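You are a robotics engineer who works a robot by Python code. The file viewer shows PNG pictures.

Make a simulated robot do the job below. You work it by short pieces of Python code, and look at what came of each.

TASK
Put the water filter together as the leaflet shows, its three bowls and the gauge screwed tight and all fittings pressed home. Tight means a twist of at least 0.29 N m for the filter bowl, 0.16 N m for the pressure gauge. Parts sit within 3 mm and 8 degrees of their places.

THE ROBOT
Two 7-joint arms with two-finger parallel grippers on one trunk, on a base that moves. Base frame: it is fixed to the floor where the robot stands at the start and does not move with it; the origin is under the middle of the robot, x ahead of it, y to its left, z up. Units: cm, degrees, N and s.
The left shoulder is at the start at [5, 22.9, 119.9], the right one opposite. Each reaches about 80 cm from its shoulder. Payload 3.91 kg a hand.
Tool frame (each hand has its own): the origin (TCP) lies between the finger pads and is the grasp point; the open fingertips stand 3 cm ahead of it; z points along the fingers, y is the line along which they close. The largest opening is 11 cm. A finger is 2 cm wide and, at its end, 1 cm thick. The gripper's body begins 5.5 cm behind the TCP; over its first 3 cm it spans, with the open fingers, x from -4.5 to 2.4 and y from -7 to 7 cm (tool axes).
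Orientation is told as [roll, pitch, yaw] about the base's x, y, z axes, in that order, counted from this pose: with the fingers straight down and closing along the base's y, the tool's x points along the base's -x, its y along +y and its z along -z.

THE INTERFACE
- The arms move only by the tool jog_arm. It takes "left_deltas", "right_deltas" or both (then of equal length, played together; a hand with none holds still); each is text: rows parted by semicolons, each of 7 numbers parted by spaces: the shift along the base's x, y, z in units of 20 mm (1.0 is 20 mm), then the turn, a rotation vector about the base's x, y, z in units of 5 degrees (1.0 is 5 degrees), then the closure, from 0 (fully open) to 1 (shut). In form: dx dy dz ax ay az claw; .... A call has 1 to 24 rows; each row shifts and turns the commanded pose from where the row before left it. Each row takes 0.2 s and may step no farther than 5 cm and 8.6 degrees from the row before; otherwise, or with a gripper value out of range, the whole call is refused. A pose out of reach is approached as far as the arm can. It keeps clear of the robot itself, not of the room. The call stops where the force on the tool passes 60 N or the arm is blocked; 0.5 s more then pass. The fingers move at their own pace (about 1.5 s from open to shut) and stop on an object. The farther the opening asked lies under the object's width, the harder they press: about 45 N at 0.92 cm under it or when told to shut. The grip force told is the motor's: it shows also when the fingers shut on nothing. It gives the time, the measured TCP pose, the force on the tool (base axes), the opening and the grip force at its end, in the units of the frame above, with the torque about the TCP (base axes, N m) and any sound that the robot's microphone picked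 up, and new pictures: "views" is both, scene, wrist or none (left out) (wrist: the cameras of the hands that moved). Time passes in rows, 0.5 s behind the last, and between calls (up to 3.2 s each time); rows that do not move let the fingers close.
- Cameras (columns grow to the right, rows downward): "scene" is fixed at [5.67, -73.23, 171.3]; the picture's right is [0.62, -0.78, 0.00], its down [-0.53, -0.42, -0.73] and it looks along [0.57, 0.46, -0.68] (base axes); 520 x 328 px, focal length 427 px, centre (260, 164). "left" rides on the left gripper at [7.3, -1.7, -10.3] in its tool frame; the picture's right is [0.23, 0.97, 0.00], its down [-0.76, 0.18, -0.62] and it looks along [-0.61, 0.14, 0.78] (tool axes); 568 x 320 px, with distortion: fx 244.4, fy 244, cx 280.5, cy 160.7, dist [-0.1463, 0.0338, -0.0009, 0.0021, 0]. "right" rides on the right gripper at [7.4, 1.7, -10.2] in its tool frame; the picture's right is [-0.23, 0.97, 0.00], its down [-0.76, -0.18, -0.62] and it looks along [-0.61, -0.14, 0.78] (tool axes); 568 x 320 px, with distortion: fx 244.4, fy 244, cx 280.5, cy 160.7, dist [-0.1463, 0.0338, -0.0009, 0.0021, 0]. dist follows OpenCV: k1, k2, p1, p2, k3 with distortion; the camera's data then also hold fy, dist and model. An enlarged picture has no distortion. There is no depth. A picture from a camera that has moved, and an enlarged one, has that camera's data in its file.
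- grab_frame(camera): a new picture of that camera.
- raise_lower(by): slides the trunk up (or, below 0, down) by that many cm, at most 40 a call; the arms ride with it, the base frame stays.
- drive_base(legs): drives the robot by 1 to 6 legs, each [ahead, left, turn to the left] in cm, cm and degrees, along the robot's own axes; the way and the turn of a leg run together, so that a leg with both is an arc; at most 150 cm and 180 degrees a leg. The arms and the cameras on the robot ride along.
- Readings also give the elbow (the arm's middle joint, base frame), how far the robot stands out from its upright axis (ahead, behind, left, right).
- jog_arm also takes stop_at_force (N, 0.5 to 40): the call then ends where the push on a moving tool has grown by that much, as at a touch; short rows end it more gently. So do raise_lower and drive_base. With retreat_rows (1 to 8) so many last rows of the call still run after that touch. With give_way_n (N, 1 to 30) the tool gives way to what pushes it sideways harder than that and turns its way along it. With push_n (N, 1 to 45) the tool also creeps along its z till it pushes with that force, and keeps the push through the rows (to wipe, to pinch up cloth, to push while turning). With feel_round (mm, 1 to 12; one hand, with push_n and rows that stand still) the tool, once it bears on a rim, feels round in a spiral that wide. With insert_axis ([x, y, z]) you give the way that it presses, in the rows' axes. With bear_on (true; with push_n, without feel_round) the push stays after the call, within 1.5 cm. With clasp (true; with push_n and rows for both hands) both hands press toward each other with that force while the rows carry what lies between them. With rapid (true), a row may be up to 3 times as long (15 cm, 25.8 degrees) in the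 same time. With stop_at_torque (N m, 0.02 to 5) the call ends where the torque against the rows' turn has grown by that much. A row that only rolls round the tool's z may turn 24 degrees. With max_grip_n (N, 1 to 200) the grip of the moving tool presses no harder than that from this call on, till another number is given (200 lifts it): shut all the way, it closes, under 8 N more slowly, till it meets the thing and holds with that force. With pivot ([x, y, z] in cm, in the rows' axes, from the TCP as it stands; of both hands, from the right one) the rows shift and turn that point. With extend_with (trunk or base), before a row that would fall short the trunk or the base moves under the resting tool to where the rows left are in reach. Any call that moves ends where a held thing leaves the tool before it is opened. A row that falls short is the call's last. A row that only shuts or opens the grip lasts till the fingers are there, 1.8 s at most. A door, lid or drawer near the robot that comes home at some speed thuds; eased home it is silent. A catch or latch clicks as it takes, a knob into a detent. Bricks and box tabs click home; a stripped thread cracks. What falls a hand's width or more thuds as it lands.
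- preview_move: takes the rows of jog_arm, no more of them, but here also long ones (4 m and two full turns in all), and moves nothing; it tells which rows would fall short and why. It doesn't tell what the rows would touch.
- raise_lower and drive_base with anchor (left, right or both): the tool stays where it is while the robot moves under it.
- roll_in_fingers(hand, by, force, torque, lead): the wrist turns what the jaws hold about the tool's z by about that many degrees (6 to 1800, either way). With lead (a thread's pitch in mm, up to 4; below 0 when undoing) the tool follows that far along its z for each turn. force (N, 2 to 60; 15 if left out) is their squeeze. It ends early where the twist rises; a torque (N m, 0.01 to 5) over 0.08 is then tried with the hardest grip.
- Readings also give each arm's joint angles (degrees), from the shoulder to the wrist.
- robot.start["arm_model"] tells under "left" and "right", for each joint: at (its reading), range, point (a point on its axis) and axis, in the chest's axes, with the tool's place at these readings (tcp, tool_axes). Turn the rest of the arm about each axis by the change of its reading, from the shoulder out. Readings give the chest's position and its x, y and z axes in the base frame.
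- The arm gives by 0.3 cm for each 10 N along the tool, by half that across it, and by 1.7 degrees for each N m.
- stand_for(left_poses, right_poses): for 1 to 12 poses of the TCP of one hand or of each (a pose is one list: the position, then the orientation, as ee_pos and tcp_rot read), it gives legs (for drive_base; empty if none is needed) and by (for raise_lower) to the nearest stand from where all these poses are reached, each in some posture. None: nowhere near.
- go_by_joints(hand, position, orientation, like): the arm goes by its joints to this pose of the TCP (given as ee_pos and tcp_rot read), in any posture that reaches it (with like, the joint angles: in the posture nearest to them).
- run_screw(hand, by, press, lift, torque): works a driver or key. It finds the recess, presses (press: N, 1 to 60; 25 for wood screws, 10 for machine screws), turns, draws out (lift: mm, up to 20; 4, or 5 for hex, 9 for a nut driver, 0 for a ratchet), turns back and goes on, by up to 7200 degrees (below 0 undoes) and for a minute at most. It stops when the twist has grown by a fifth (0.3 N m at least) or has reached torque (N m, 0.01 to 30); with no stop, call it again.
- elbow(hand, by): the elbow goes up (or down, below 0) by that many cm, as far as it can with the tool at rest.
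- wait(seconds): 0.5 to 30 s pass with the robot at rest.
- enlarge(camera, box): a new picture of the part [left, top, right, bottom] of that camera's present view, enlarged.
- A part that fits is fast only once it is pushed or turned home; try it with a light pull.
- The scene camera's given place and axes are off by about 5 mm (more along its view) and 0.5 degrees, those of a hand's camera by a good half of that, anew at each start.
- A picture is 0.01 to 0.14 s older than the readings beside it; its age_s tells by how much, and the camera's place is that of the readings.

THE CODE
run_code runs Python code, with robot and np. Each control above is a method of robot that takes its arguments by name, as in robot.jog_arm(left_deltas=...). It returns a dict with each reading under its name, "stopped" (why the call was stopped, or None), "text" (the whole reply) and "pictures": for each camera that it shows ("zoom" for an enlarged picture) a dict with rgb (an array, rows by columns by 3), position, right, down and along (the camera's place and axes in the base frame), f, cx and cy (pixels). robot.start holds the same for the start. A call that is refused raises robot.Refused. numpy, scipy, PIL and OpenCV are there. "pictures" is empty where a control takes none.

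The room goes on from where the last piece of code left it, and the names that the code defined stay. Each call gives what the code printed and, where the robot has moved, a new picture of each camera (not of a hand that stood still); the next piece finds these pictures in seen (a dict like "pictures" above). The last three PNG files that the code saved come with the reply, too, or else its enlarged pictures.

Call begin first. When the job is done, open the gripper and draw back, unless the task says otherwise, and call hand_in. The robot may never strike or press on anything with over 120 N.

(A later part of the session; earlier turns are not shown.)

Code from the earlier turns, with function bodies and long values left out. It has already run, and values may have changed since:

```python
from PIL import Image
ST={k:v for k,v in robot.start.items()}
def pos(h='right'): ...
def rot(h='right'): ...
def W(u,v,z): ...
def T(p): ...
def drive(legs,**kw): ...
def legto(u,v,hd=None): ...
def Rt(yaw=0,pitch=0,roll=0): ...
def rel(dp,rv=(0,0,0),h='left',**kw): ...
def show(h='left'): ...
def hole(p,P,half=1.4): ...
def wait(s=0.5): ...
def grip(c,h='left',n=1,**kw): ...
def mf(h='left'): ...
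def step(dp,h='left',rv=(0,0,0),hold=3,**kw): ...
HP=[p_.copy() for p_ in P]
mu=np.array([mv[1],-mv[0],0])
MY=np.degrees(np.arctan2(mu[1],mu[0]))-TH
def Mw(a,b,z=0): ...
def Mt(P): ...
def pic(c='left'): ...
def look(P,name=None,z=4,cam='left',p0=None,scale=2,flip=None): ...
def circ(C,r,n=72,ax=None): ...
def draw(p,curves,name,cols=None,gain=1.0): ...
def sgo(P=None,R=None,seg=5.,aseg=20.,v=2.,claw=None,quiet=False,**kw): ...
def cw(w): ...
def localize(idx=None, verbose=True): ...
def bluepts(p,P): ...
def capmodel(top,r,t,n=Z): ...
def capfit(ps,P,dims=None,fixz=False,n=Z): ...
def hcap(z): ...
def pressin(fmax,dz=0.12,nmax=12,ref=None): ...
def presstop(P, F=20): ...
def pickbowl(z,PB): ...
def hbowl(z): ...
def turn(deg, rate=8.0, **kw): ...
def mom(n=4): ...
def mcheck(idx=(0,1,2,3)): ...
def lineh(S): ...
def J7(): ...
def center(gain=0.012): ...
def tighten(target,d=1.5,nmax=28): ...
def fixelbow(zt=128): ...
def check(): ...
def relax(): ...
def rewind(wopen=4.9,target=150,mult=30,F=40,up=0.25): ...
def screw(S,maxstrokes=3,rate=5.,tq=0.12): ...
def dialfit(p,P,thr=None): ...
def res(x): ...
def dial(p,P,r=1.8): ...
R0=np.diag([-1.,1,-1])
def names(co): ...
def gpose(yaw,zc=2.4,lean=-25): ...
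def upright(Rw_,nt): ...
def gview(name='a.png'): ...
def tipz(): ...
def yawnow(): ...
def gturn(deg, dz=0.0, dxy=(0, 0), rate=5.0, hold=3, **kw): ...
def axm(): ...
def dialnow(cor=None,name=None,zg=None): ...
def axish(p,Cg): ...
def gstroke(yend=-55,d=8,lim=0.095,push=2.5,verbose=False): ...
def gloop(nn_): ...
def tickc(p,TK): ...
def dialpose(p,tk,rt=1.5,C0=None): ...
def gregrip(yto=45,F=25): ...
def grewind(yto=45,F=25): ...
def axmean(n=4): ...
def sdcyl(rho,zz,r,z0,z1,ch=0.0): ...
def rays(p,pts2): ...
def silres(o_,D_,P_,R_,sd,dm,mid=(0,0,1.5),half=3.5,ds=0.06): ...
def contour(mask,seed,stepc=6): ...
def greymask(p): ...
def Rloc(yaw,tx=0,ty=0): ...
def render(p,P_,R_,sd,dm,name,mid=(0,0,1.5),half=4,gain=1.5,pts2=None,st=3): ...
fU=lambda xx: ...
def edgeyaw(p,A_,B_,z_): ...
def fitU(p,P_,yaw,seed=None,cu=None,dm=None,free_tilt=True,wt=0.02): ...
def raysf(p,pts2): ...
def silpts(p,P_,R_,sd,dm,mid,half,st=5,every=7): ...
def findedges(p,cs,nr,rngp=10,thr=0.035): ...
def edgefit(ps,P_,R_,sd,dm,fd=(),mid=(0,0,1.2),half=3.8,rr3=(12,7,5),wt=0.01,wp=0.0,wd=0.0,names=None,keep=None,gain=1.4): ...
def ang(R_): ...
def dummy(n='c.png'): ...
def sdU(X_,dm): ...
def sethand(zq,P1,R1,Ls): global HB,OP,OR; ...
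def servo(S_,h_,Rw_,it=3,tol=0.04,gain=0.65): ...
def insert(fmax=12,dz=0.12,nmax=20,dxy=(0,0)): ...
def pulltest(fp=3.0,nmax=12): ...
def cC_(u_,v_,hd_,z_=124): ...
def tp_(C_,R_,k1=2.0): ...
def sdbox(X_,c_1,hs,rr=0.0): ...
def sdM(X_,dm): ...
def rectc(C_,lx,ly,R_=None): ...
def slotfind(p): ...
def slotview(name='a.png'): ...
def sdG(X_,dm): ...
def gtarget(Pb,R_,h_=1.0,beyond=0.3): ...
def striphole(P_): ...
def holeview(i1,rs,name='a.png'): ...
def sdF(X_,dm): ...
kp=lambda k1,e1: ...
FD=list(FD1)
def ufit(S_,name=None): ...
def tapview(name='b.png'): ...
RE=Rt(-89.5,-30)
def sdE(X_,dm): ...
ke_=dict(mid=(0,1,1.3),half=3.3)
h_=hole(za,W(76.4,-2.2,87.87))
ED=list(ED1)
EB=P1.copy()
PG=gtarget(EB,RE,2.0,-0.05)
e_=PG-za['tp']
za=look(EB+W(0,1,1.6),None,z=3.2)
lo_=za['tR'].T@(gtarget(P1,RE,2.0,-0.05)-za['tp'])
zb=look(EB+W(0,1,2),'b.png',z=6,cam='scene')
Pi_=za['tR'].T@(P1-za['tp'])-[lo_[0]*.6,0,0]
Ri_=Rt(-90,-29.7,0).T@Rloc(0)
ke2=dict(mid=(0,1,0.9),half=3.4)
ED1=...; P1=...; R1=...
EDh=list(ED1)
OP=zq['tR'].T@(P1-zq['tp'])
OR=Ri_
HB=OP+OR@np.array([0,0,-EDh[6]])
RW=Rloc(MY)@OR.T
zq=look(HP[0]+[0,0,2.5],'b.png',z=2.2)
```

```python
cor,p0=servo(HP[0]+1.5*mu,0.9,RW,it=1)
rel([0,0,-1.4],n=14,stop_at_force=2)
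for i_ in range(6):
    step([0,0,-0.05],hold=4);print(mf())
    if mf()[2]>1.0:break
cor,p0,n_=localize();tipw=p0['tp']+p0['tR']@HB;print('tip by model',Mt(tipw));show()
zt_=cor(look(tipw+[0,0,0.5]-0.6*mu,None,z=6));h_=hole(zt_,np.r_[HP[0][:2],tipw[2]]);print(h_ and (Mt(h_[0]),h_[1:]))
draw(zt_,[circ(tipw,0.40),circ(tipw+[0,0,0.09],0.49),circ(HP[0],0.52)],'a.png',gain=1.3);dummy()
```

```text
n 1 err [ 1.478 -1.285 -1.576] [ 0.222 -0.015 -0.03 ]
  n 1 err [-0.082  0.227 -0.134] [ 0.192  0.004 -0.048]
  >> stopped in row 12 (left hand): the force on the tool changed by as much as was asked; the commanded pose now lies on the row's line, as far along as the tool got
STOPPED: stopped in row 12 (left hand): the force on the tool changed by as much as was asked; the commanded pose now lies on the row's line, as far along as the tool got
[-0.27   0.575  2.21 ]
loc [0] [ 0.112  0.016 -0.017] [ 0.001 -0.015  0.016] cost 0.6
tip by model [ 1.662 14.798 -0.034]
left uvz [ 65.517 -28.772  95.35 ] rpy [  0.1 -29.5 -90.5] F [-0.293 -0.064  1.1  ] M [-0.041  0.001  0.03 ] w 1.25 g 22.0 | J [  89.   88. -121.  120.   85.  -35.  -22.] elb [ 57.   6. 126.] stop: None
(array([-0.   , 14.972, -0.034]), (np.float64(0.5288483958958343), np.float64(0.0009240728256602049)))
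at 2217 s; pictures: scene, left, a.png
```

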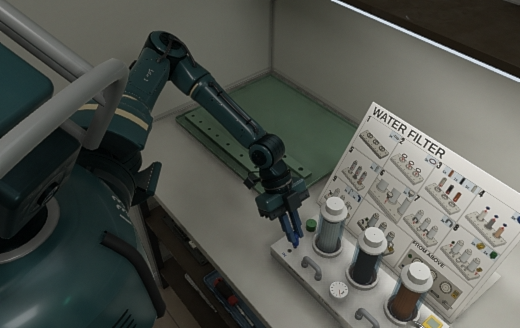

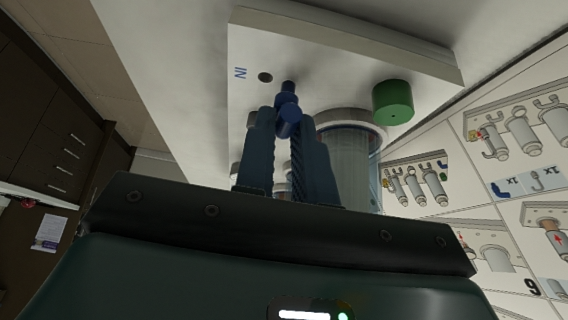

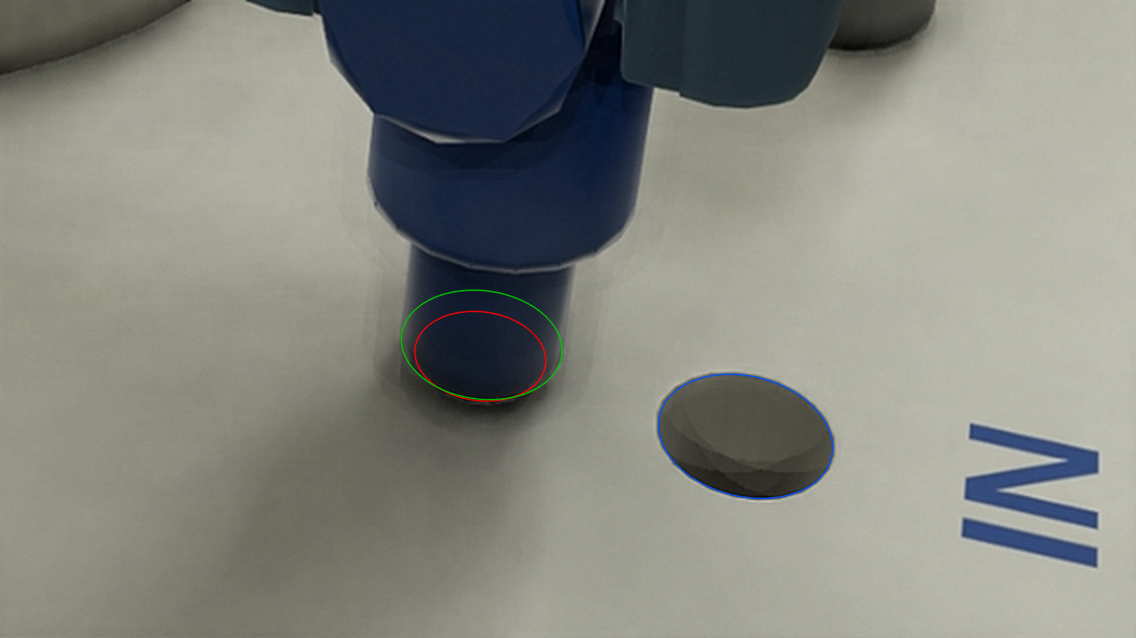

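```python
e_=h_[0]-tipw;rel([0,0,0.75],n=2);rel([e_[0],e_[1],0],n=3);wait()
h_,tipw=holeview(0,0.49)
e_=HP[0]-tipw
rel([e_[0]*.6,e_[1]*.6,0.25-Mt(tipw)[2]],n=2);wait();h_,tipw=holeview(0,0.49,'b.png')
```

```text
n 0 tip [-0.192 14.959  0.594] hole None nominal [-0.    15.    -0.012] axis [ 0.048 -0.182]
n 0 tip [ 0.006 14.993  0.243] hole None nominal [-0.    15.    -0.012] axis [ 0.027 -0.15 ]
at 2221 s; pictures: scene, left, a.png, b.png
```

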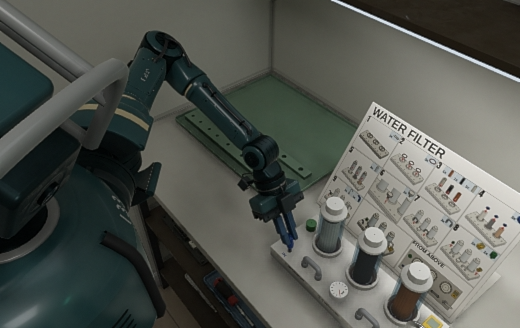

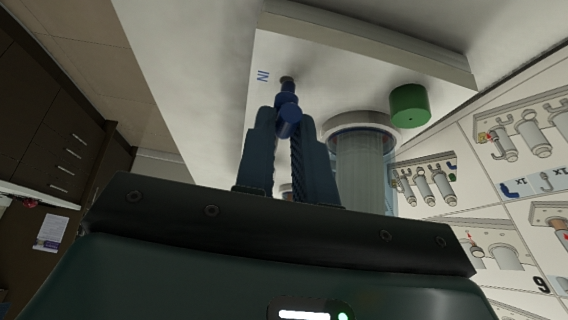

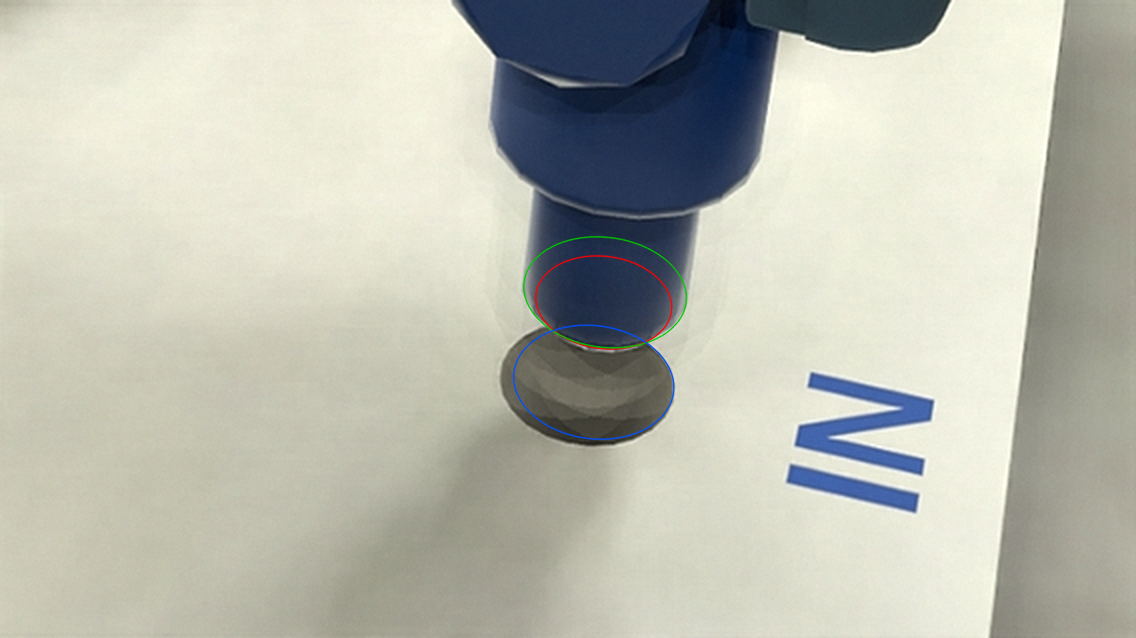

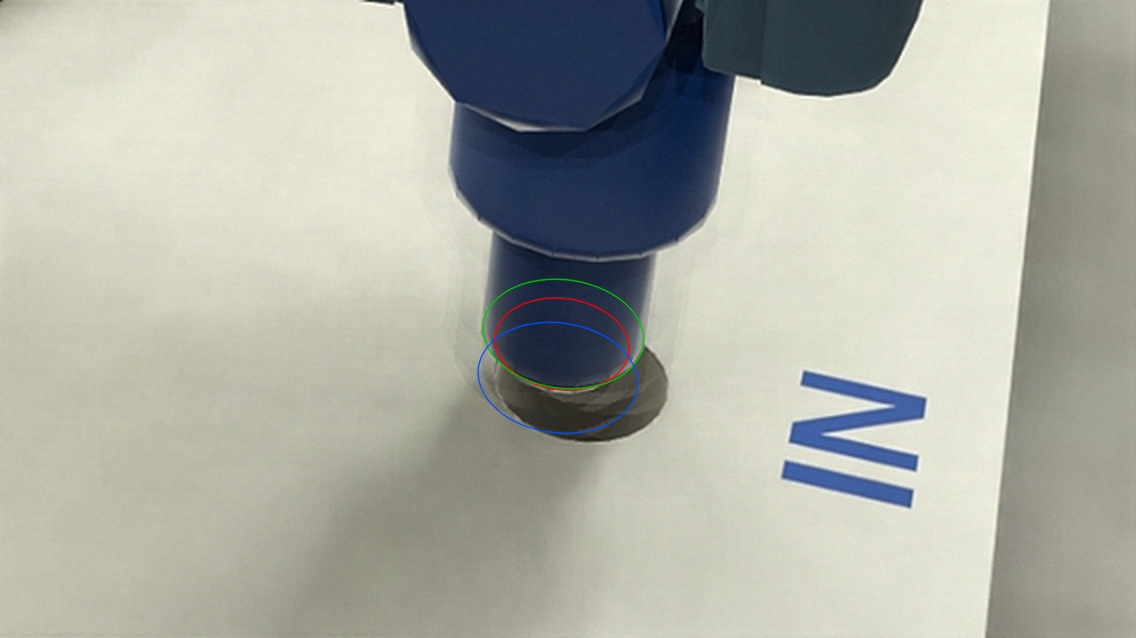

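```python
rel(W(-0.11,0.0,0),n=1);wait();h_,tipw=holeview(0,0.49)
```

```text
n 0 tip [-0.151 14.979  0.291] hole None nominal [-0.    15.    -0.012] axis [ 0.046 -0.205]
at 2222 s; pictures: scene, a.png
```

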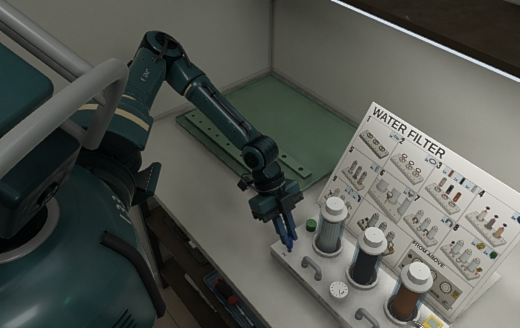

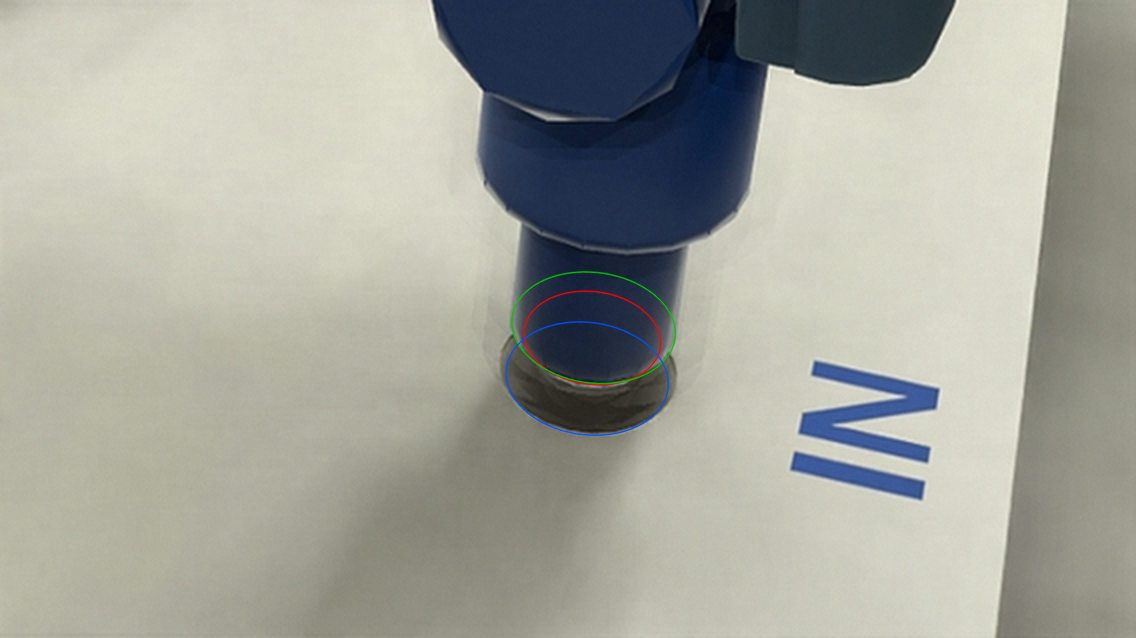

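```python
insert(5,dxy=(0.0,-0.02),nmax=22)
if tipz()[2]<-1.0:
    insert(13,nmax=6)
    ok_=pulltest()
    if ok_:
        step([0,0,0.1],hold=1);grip(cw(2.8),n=2);rel(W(0,0.5,4.5),n=6,stop_at_force=5);wait();show()
        zq=look(HP[0]+W(0,1,1.6),None,z=3)
        P1,R1,_=edgefit([zq],HP[0],Rloc(MY),sdE,ED,rr3=(20,10,5),wt=0.03,wp=0.05,names=['a.png'],**ke_);print(Mt(P1),ang(R1))
dummy()
```

```text
tip [-0.22  14.975  0.223] F [-0.162 -0.056 -0.29 ] M [ 0.02 -0.02  0.  ] 
  tip [-0.171 14.894  0.023] F [-0.071  0.23  -0.37 ] M [ 0.   -0.01  0.03] 
  tip [-0.112 14.907  0.013] F [-0.057 -0.484 -0.05 ] M [-0.01 -0.02  0.03] 
  tip [-0.108 14.846 -0.224] F [-0.03  -0.979  0.15 ] M [-0.09 -0.05  0.02] 
  tip [-0.154 14.959 -0.224] F [-0.218 -0.498  0.1  ] M [-0.02 -0.01  0.01] 
  tip [-0.137 15.005 -0.447] F [ 0.178 -0.063 -0.09 ] M [ 0.02 -0.02 -0.01] 
  tip [-0.099 14.839 -0.397] F [-0.466  0.072 -0.19 ] M [-0.01 -0.   -0.04] 
  tip [-0.043 14.885 -0.552] F [-1.018 -1.145  0.33 ] M [-0.11  0.01  0.02] 
  tip [-0.055 14.86  -0.704] F [-0.113 -0.885 -0.13 ] M [-0.04  0.    0.01] 
  tip [-0.103 14.97  -0.857] F [ 0.157 -0.436 -0.44 ] M [ 0.01 -0.01 -0.02] 
  tip [-0.195 14.786 -0.777] F [ 0.277 -0.001  0.19 ] M [ 0.04 -0.07  0.02] 
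  tip [-0.27  14.892 -1.067] F [0.069 0.476 0.24 ] M [ 0.   -0.01 -0.02] 
  tip [-0.1   14.776 -1.177] F [ 0.24   0.165 -0.04 ] M [ 0.02 -0.01 -0.01] 
  >> heard: snap
  tip [-0.144 14.939 -1.272] F [ 2.181 -0.186  1.58 ] M [-0.03  0.    0.01] 
  tip [-0.143 14.931 -1.272] F [0.963 0.836 5.55 ] M [-0.02 -0.05  0.01] 
  tip [-0.145 14.941 -1.272] F [0.868 1.409 7.78 ] M [0.02 0.04 0.01] 
  tip [-0.148 14.941 -1.272] F [ 0.347  2.052 10.08 ] M [-0.01  0.01  0.01] 
  tip [-0.135 14.93  -1.266] F [-0.119  1.428 11.93 ] M [-0.04  0.03 -0.04] 
  tip [-0.135 14.93  -1.266] F [-0.433  1.83  14.74 ] M [-0.04  0.05 -0.03] 
  pull -1.27 [ 1.296 -2.633  1.37 ]
  pull -1.27 [ 1.18  -3.273 -1.02 ]
  >> heard: pop
  pull -1.23 [ 2.26  -2.175 -2.01 ]
  pull -1.13 [ 0.533 -0.886 -0.42 ]
  pull -1.07 [-0.334 -0.063 -0.23 ]
  pull -0.94 [ 0.151  0.105 -0.04 ]
  pull -0.83 [-0.193  0.459  0.   ]
  >> heard: snap
NOT HELD [-0.117 14.863 -1.312] [0.42  0.932 5.65 ]
at 2254 s; pictures: scene, left
```

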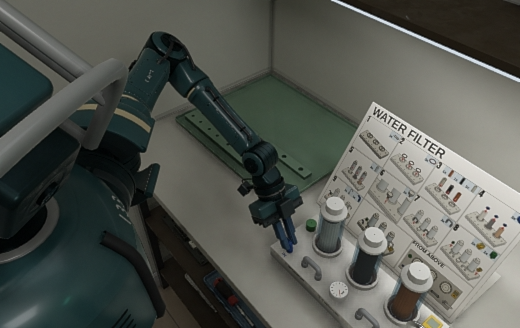

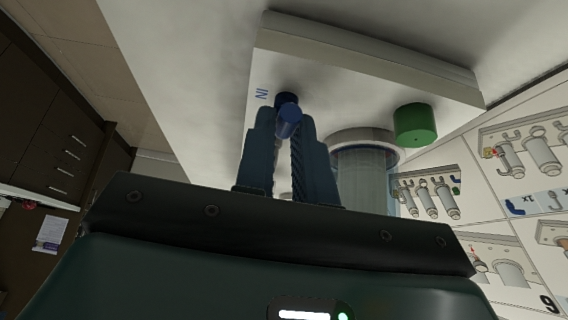

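```python
insert(12,nmax=5)
for i_ in range(10):
    f_=mf()
    if f_[2]<4 and np.linalg.norm(f_[:2])<1.2: break
    step(W(f_[0]*0.008,f_[1]*0.008,0.08 if f_[2]>3.5 else 0),hold=4);print(tipz(),mf())
r_s=grip(cw(2.8),n=2);step([0,0,0],hold=3);print(mf())
rel(W(0,0.5,4.5),n=6,stop_at_force=4);wait();show()
zq=look(HP[0]+W(0,1,1.6),None,z=3)
P1,R1,_=edgefit([zq],HP[0],Rloc(MY),sdE,ED,rr3=(20,10,5),wt=0.03,wp=0.05,names=['a.png'],**ke_);print(Mt(P1),ang(R1))
dummy()
```

```text
tip [-0.117 14.863 -1.312] F [0.082 1.349 7.38 ] M [-0.02 -0.   -0.01] 
  tip [-0.11  14.853 -1.309] F [ 0.115  3.107 12.04 ] M [ 0.02  0.07 -0.01] 
[-0.11  14.853 -1.309] [-0.014  2.157 10.33 ]
[-0.127 14.853 -1.309] [-0.152  1.39   7.58 ]
[-0.109 14.851 -1.309] [1.077 0.175 6.58 ]
[-0.125 14.853 -1.312] [-0.116  0.855  4.72 ]
[-0.12  14.845 -1.306] [-1.396 -1.802  2.42 ]
[-0.107 14.863 -1.312] [ 1.137 -2.33   0.19 ]
[-0.105 14.864 -1.314] [-0.154 -0.464  0.54 ]
[-0.13   0.125 -0.08 ]
left uvz [ 63.873 -28.049  98.59 ] rpy [  0.2 -29.6 -90.4] F [0.662 0.248 0.1  ] M [-0.018  0.037 -0.03 ] w 2.83 g 0.1 | J [  89.   94. -115.  126.   84.  -41.  -21.] elb [ 55.   8. 126.] stop: None
fit: n [76] med res 0.004 dims [0.6   2.818 1.    2.545 0.78  1.27  0.    0.47 ]
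[-0.175 14.975  0.039] [-0.394 -0.708 -0.443]
at 2268 s; pictures: scene, left, a.png
```

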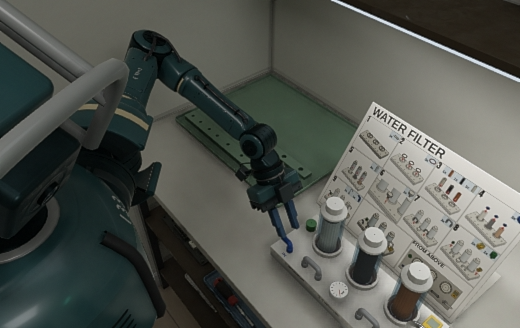

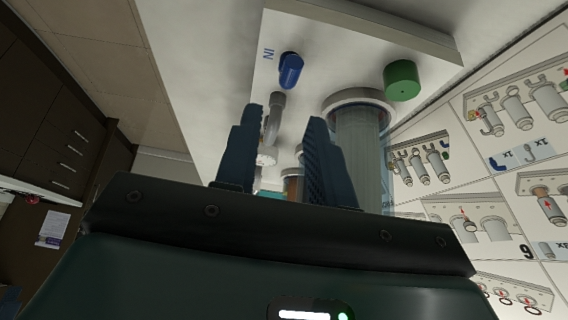

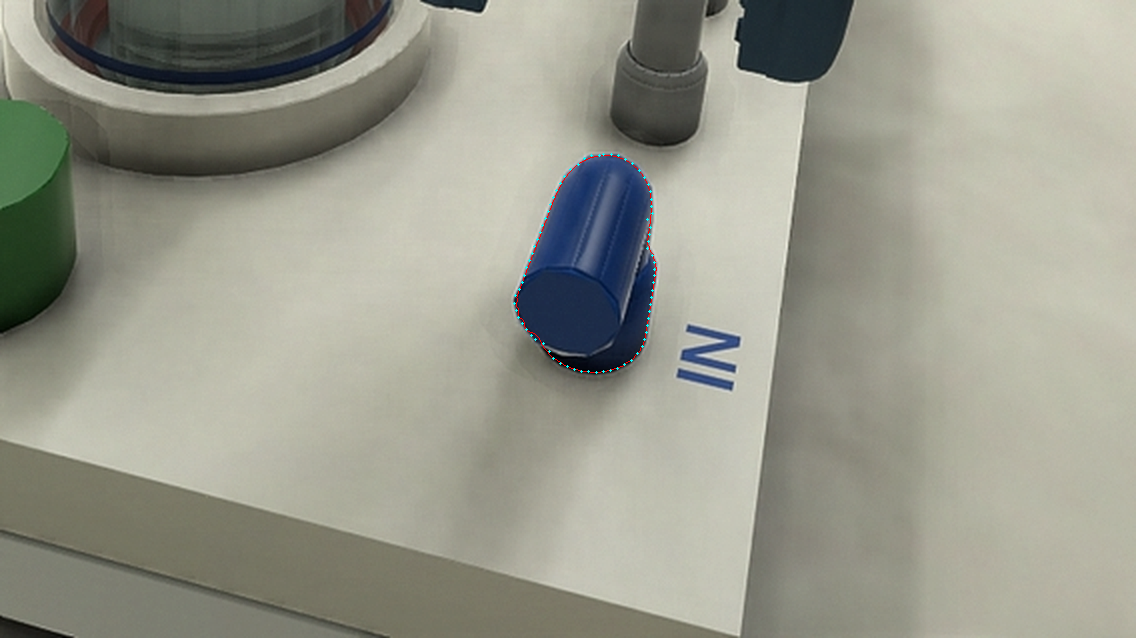

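```python
sgo(W(64,-22,104),RW,quiet=True)
sgo(W(64,-21,108),Rt(-45,-15),aseg=12,quiet=True)
sgo(W(61,-28,110),Rt(0,-12),aseg=12,claw=0.0,quiet=True)
sgo(W(53,-45,111),Rt(0,-25));wait()
zA_=look(Mw(3,0,5),'a.png',z=1.45)
zB_=look(Mw(3,9,4),'b.png',z=2.6)
zC_=look(Mw(3,-11,5),'c.png',z=2.6)
```

```text
left uvz [ 53.018 -45.271 111.05 ] rpy [  0.1 -24.5   0.1] F [-0.488 -0.107  0.4  ] M [ 0.006 -0.029 -0.01 ] w 10.99 g 0.0 | J [ 100.   30.  -96.  127.   80. -102.  136.] elb [ 65. -23. 131.] stop: None
at 2282 s; pictures: scene, left, a.png, b.png, c.png
```

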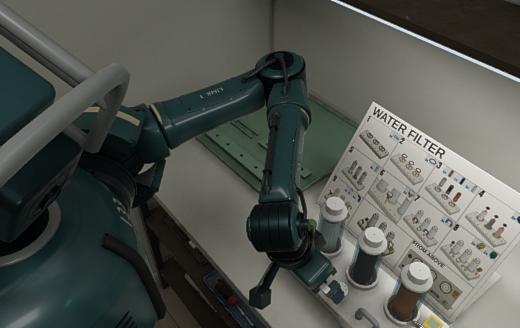

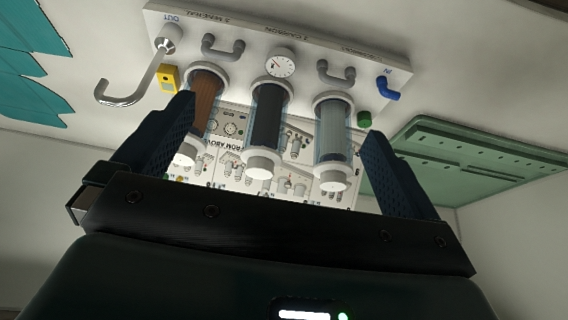

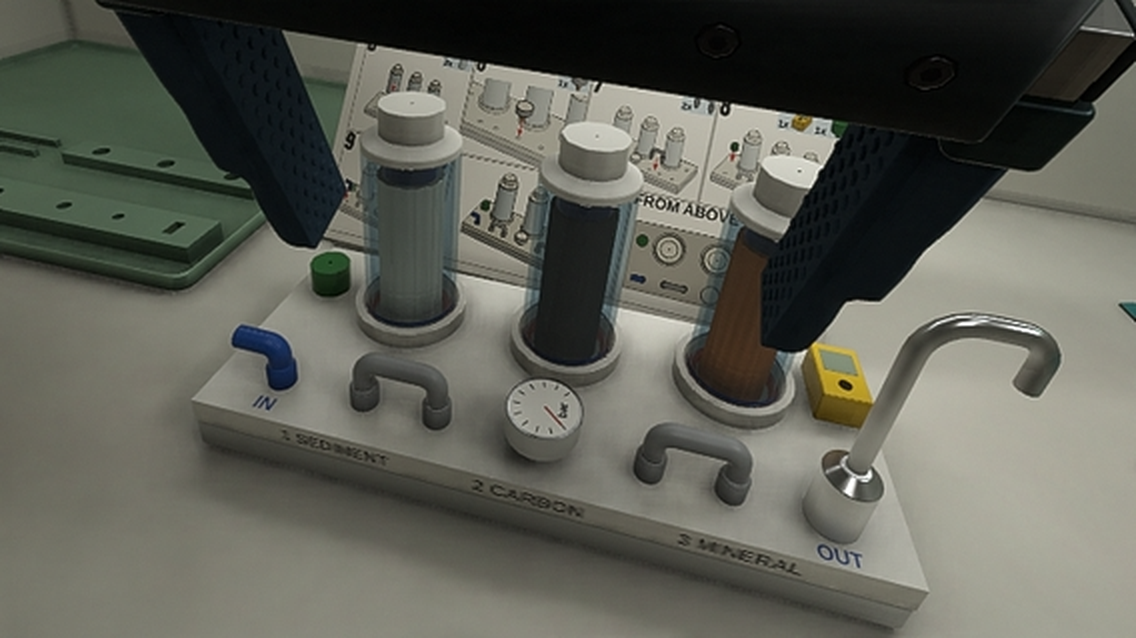

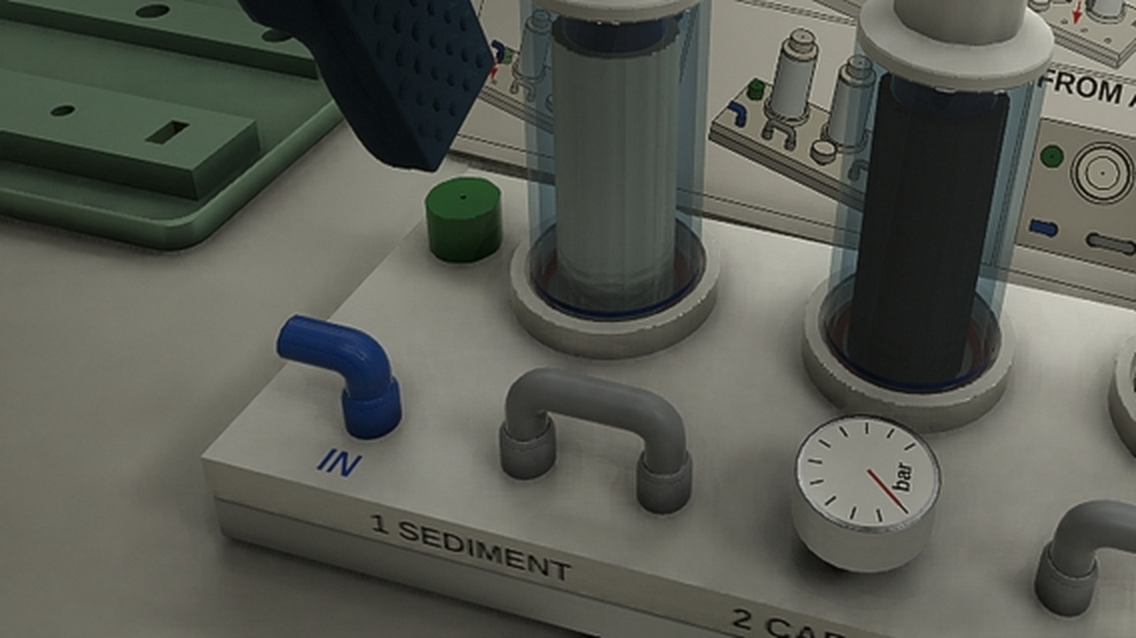

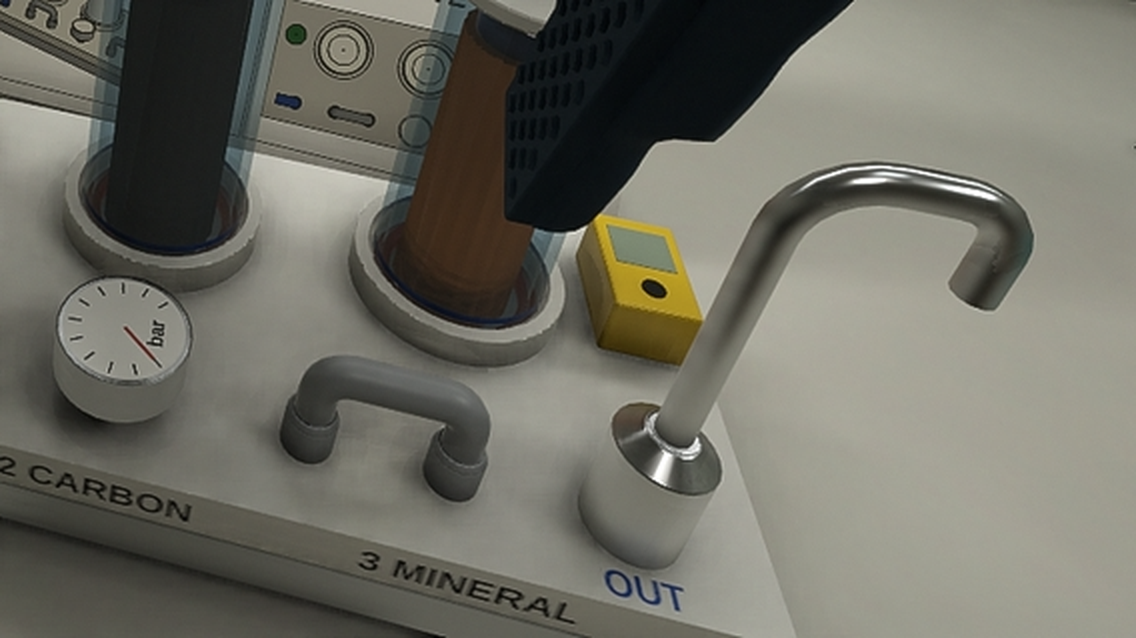

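```python
P1,R1,_=edgefit([zC_],HP[6],Rloc(MY),sdF,FD,mid=(0,-1.5,7),half=8,rr3=(16,9,5),wt=0.01,wp=0.1);print('tap',Mt(P1),ang(R1))
P1,R1,_=edgefit([zB_],HP[0],Rloc(MY),sdE,ED,rr3=(14,8,5),wt=0.02,wp=0.1,**ke_);print('elbow',Mt(P1),ang(R1))
sgo(W(54,-43,115),Rt(0,-15))
drive([legto(0,-30)]);r_s=wait(2);print([l_ for l_ in r_s['text'].split('\n') if 'heard' in l_]);show();show('right')
p_=pic('scene');Image.fromarray(p_['rgb']).resize((1040,656),Image.LANCZOS).save('a.png')
zb=look(Mw(3,2,4),'b.png',z=2.3,cam='scene');dummy()
```

```text
fit: n [173] med res 0.008 dims [ 1.399  3.226  3.794  0.493 12.892  2.349 10.477  0.     0.47   1.849]
tap [  0.065 -15.134  -0.218] [0.875 1.009 0.944]
fit: n [53] med res 0.013 dims [0.6   2.818 1.    2.545 0.78  1.27  0.    0.47 ]
elbow [ 0.794 15.577 -0.985] [ 4.156 -1.071  3.373]
left uvz [ 53.985 -43.103 114.97 ] rpy [ -0.  -15.5  -0.1] F [0.772 0.682 0.9  ] M [-0.02  -0.004  0.04 ] w 10.99 g 0.1 | J [ 103.   39.  -90.  127.   91. -100.  127.] elb [ 66. -18. 132.] stop: None
base [ -5.85 -29.14 -52.4 ] uv [  0.544 -29.716] hd -40.0 chest [  0.415 -29.735 126.53 ] out [42.0, 29.5, 46.3, 58.5] trunk [-48.5, 1.8]
[]
left uvz [ 37.415 -42.62  115.02 ] rpy [  0.1 -15.2  -0.1] F [ 0.229  0.357 -0.4  ] M [-0.022  0.005  0.04 ] w 10.99 g 0.1 | J [ 103.   38.  -90.  127.   92. -100.  127.] elb [ 49. -18. 133.] stop: None
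right uvz [  5.484 -70.395 121.53 ] rpy [ -0.1  -0.1 -40.1] F [-0.086  0.391 -0.1  ] M [0.005 0.022 0.   ] w 10.98 g 0.1 | J [ 146.   71. -119.  131.  -62.   98. -123.] elb [-23. -77. 135.] stop: None
at 2287 s; pictures: scene, right, left, a.png, b.png
```

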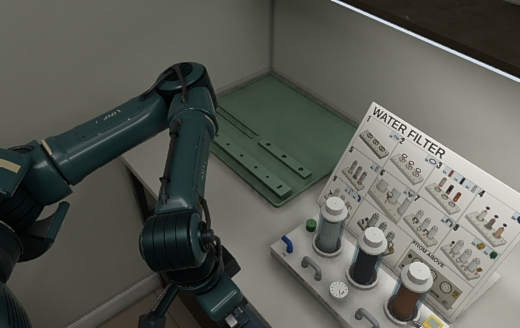

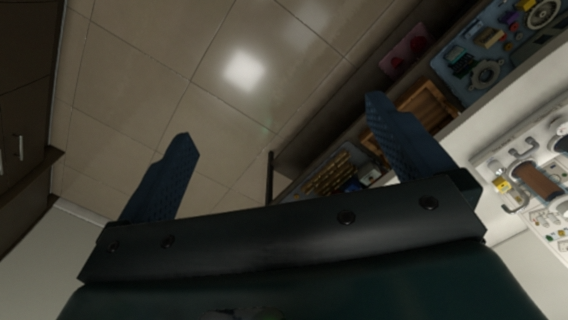

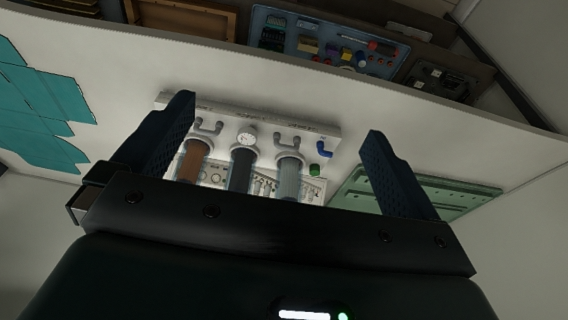

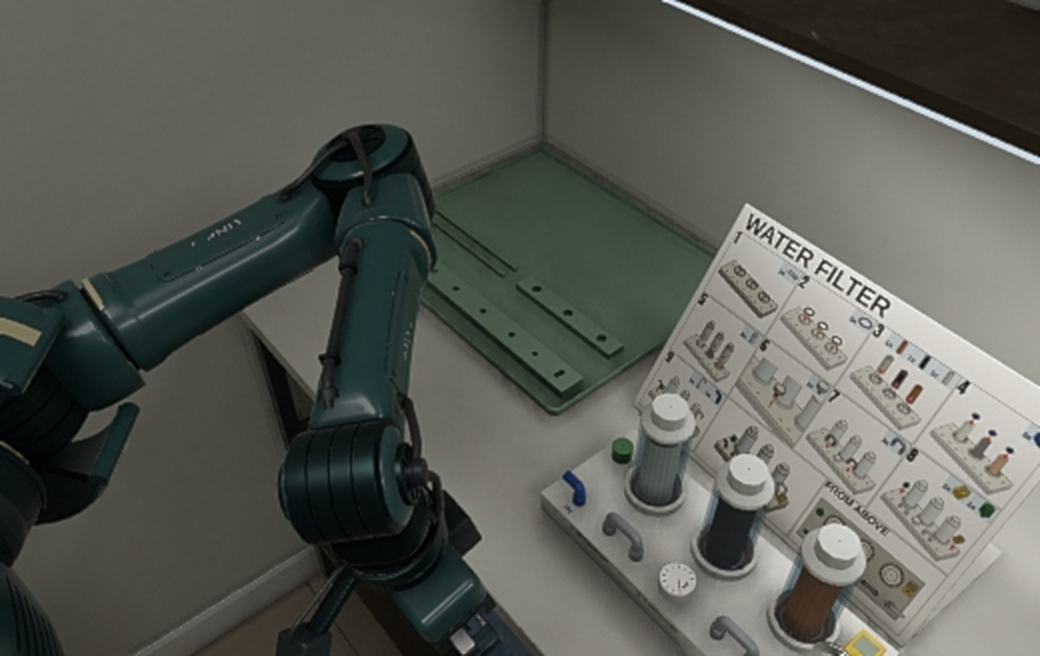

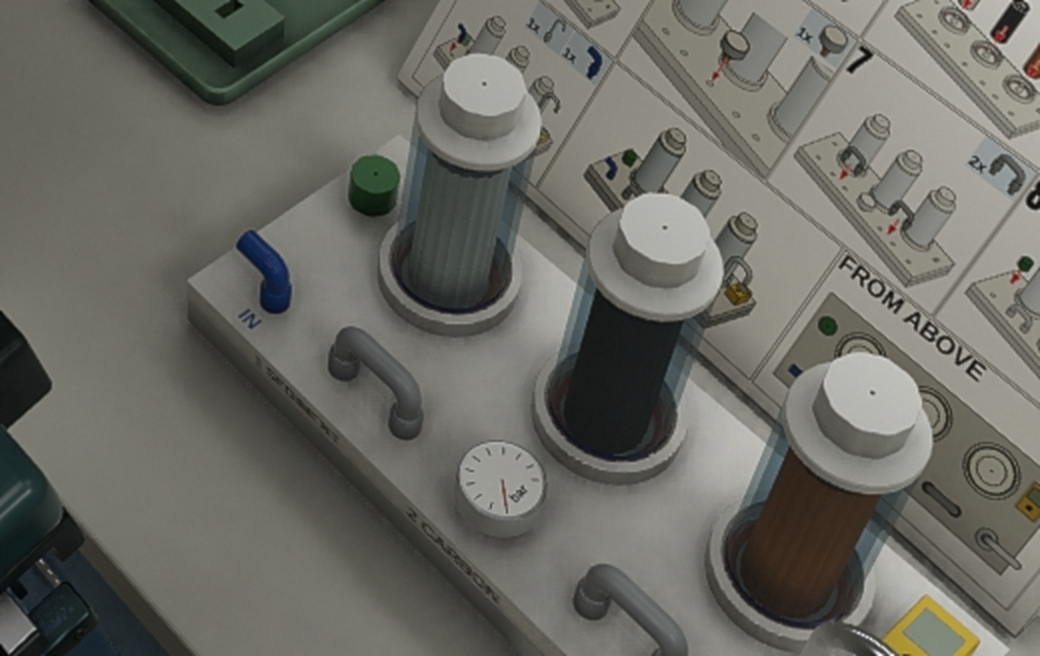

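```python
zs1=look(HP[0]+W(0,1,1.5),None,z=6,cam='scene')
render(zs1,HP[0],Rloc(MY),sdE,ED,'a.png',gain=1.4,**ke_)
render(zB_,HP[0],Rloc(MY),sdE,ED,'b.png',gain=1.3,**ke_)
P1,R1,_=edgefit([zB_,zs1],HP[0],Rloc(MY),sdE,ED,rr3=(10,6,5),wt=0.02,wp=0.05,**ke_);print('elbow, two views',Mt(P1),ang(R1));dummy()
```

```text
fit: n [48, 70] med res 0.018 dims [0.6   2.818 1.    2.545 0.78  1.27  0.    0.47 ]
elbow, two views [-0.145 14.929  0.171] [ 5.76  -2.82   3.023]
at 2287 s; pictures: a.png, b.png
```

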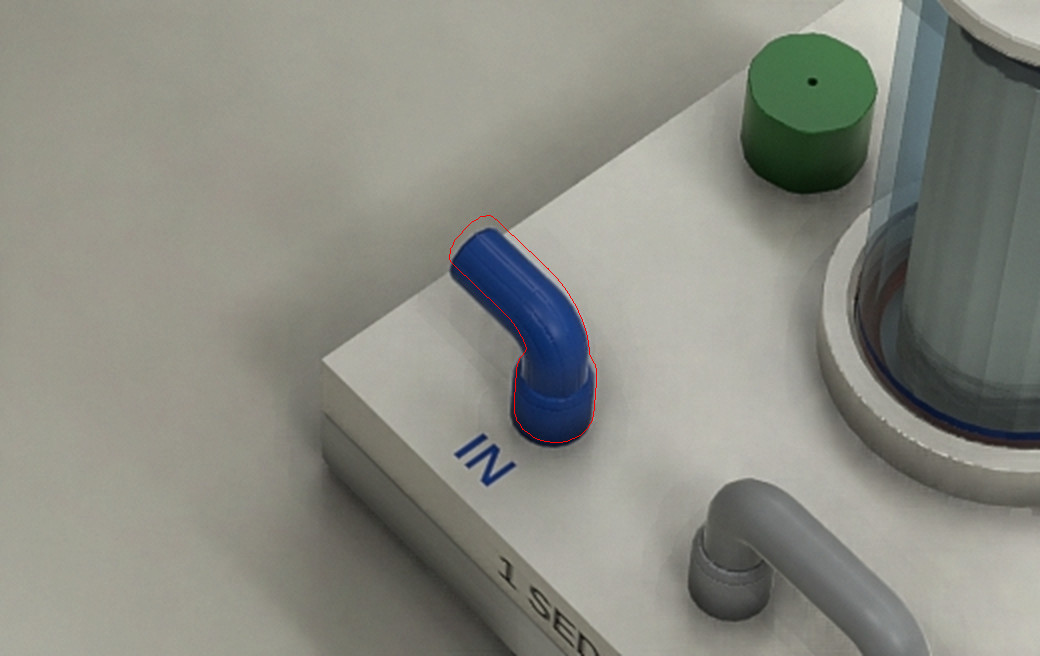

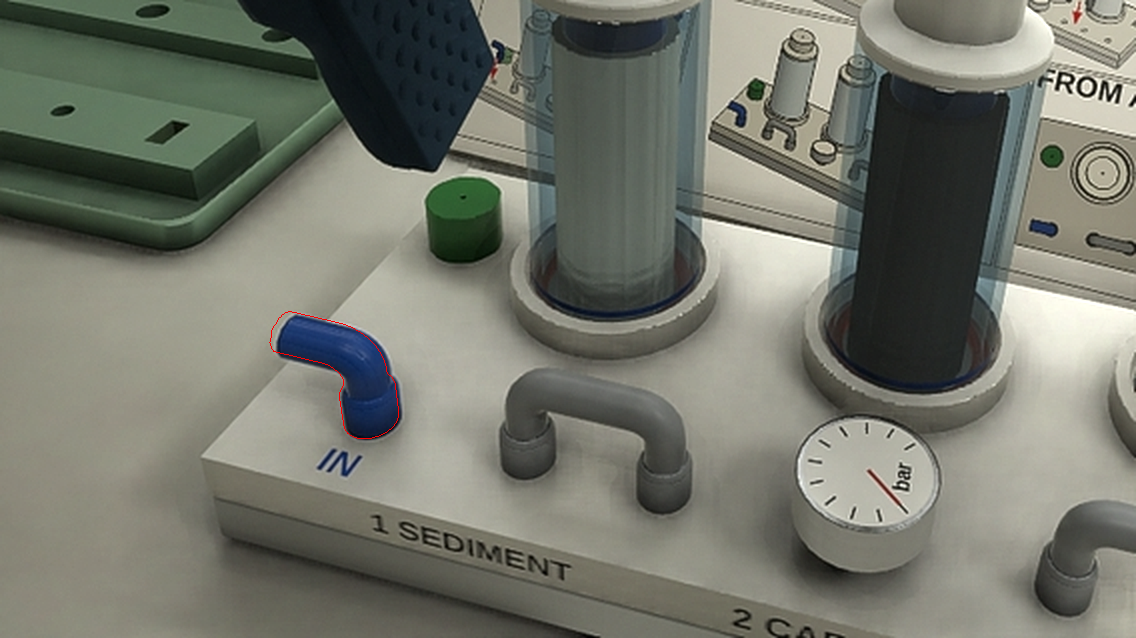

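Request:
hand_in()

```text
Handed in.
```

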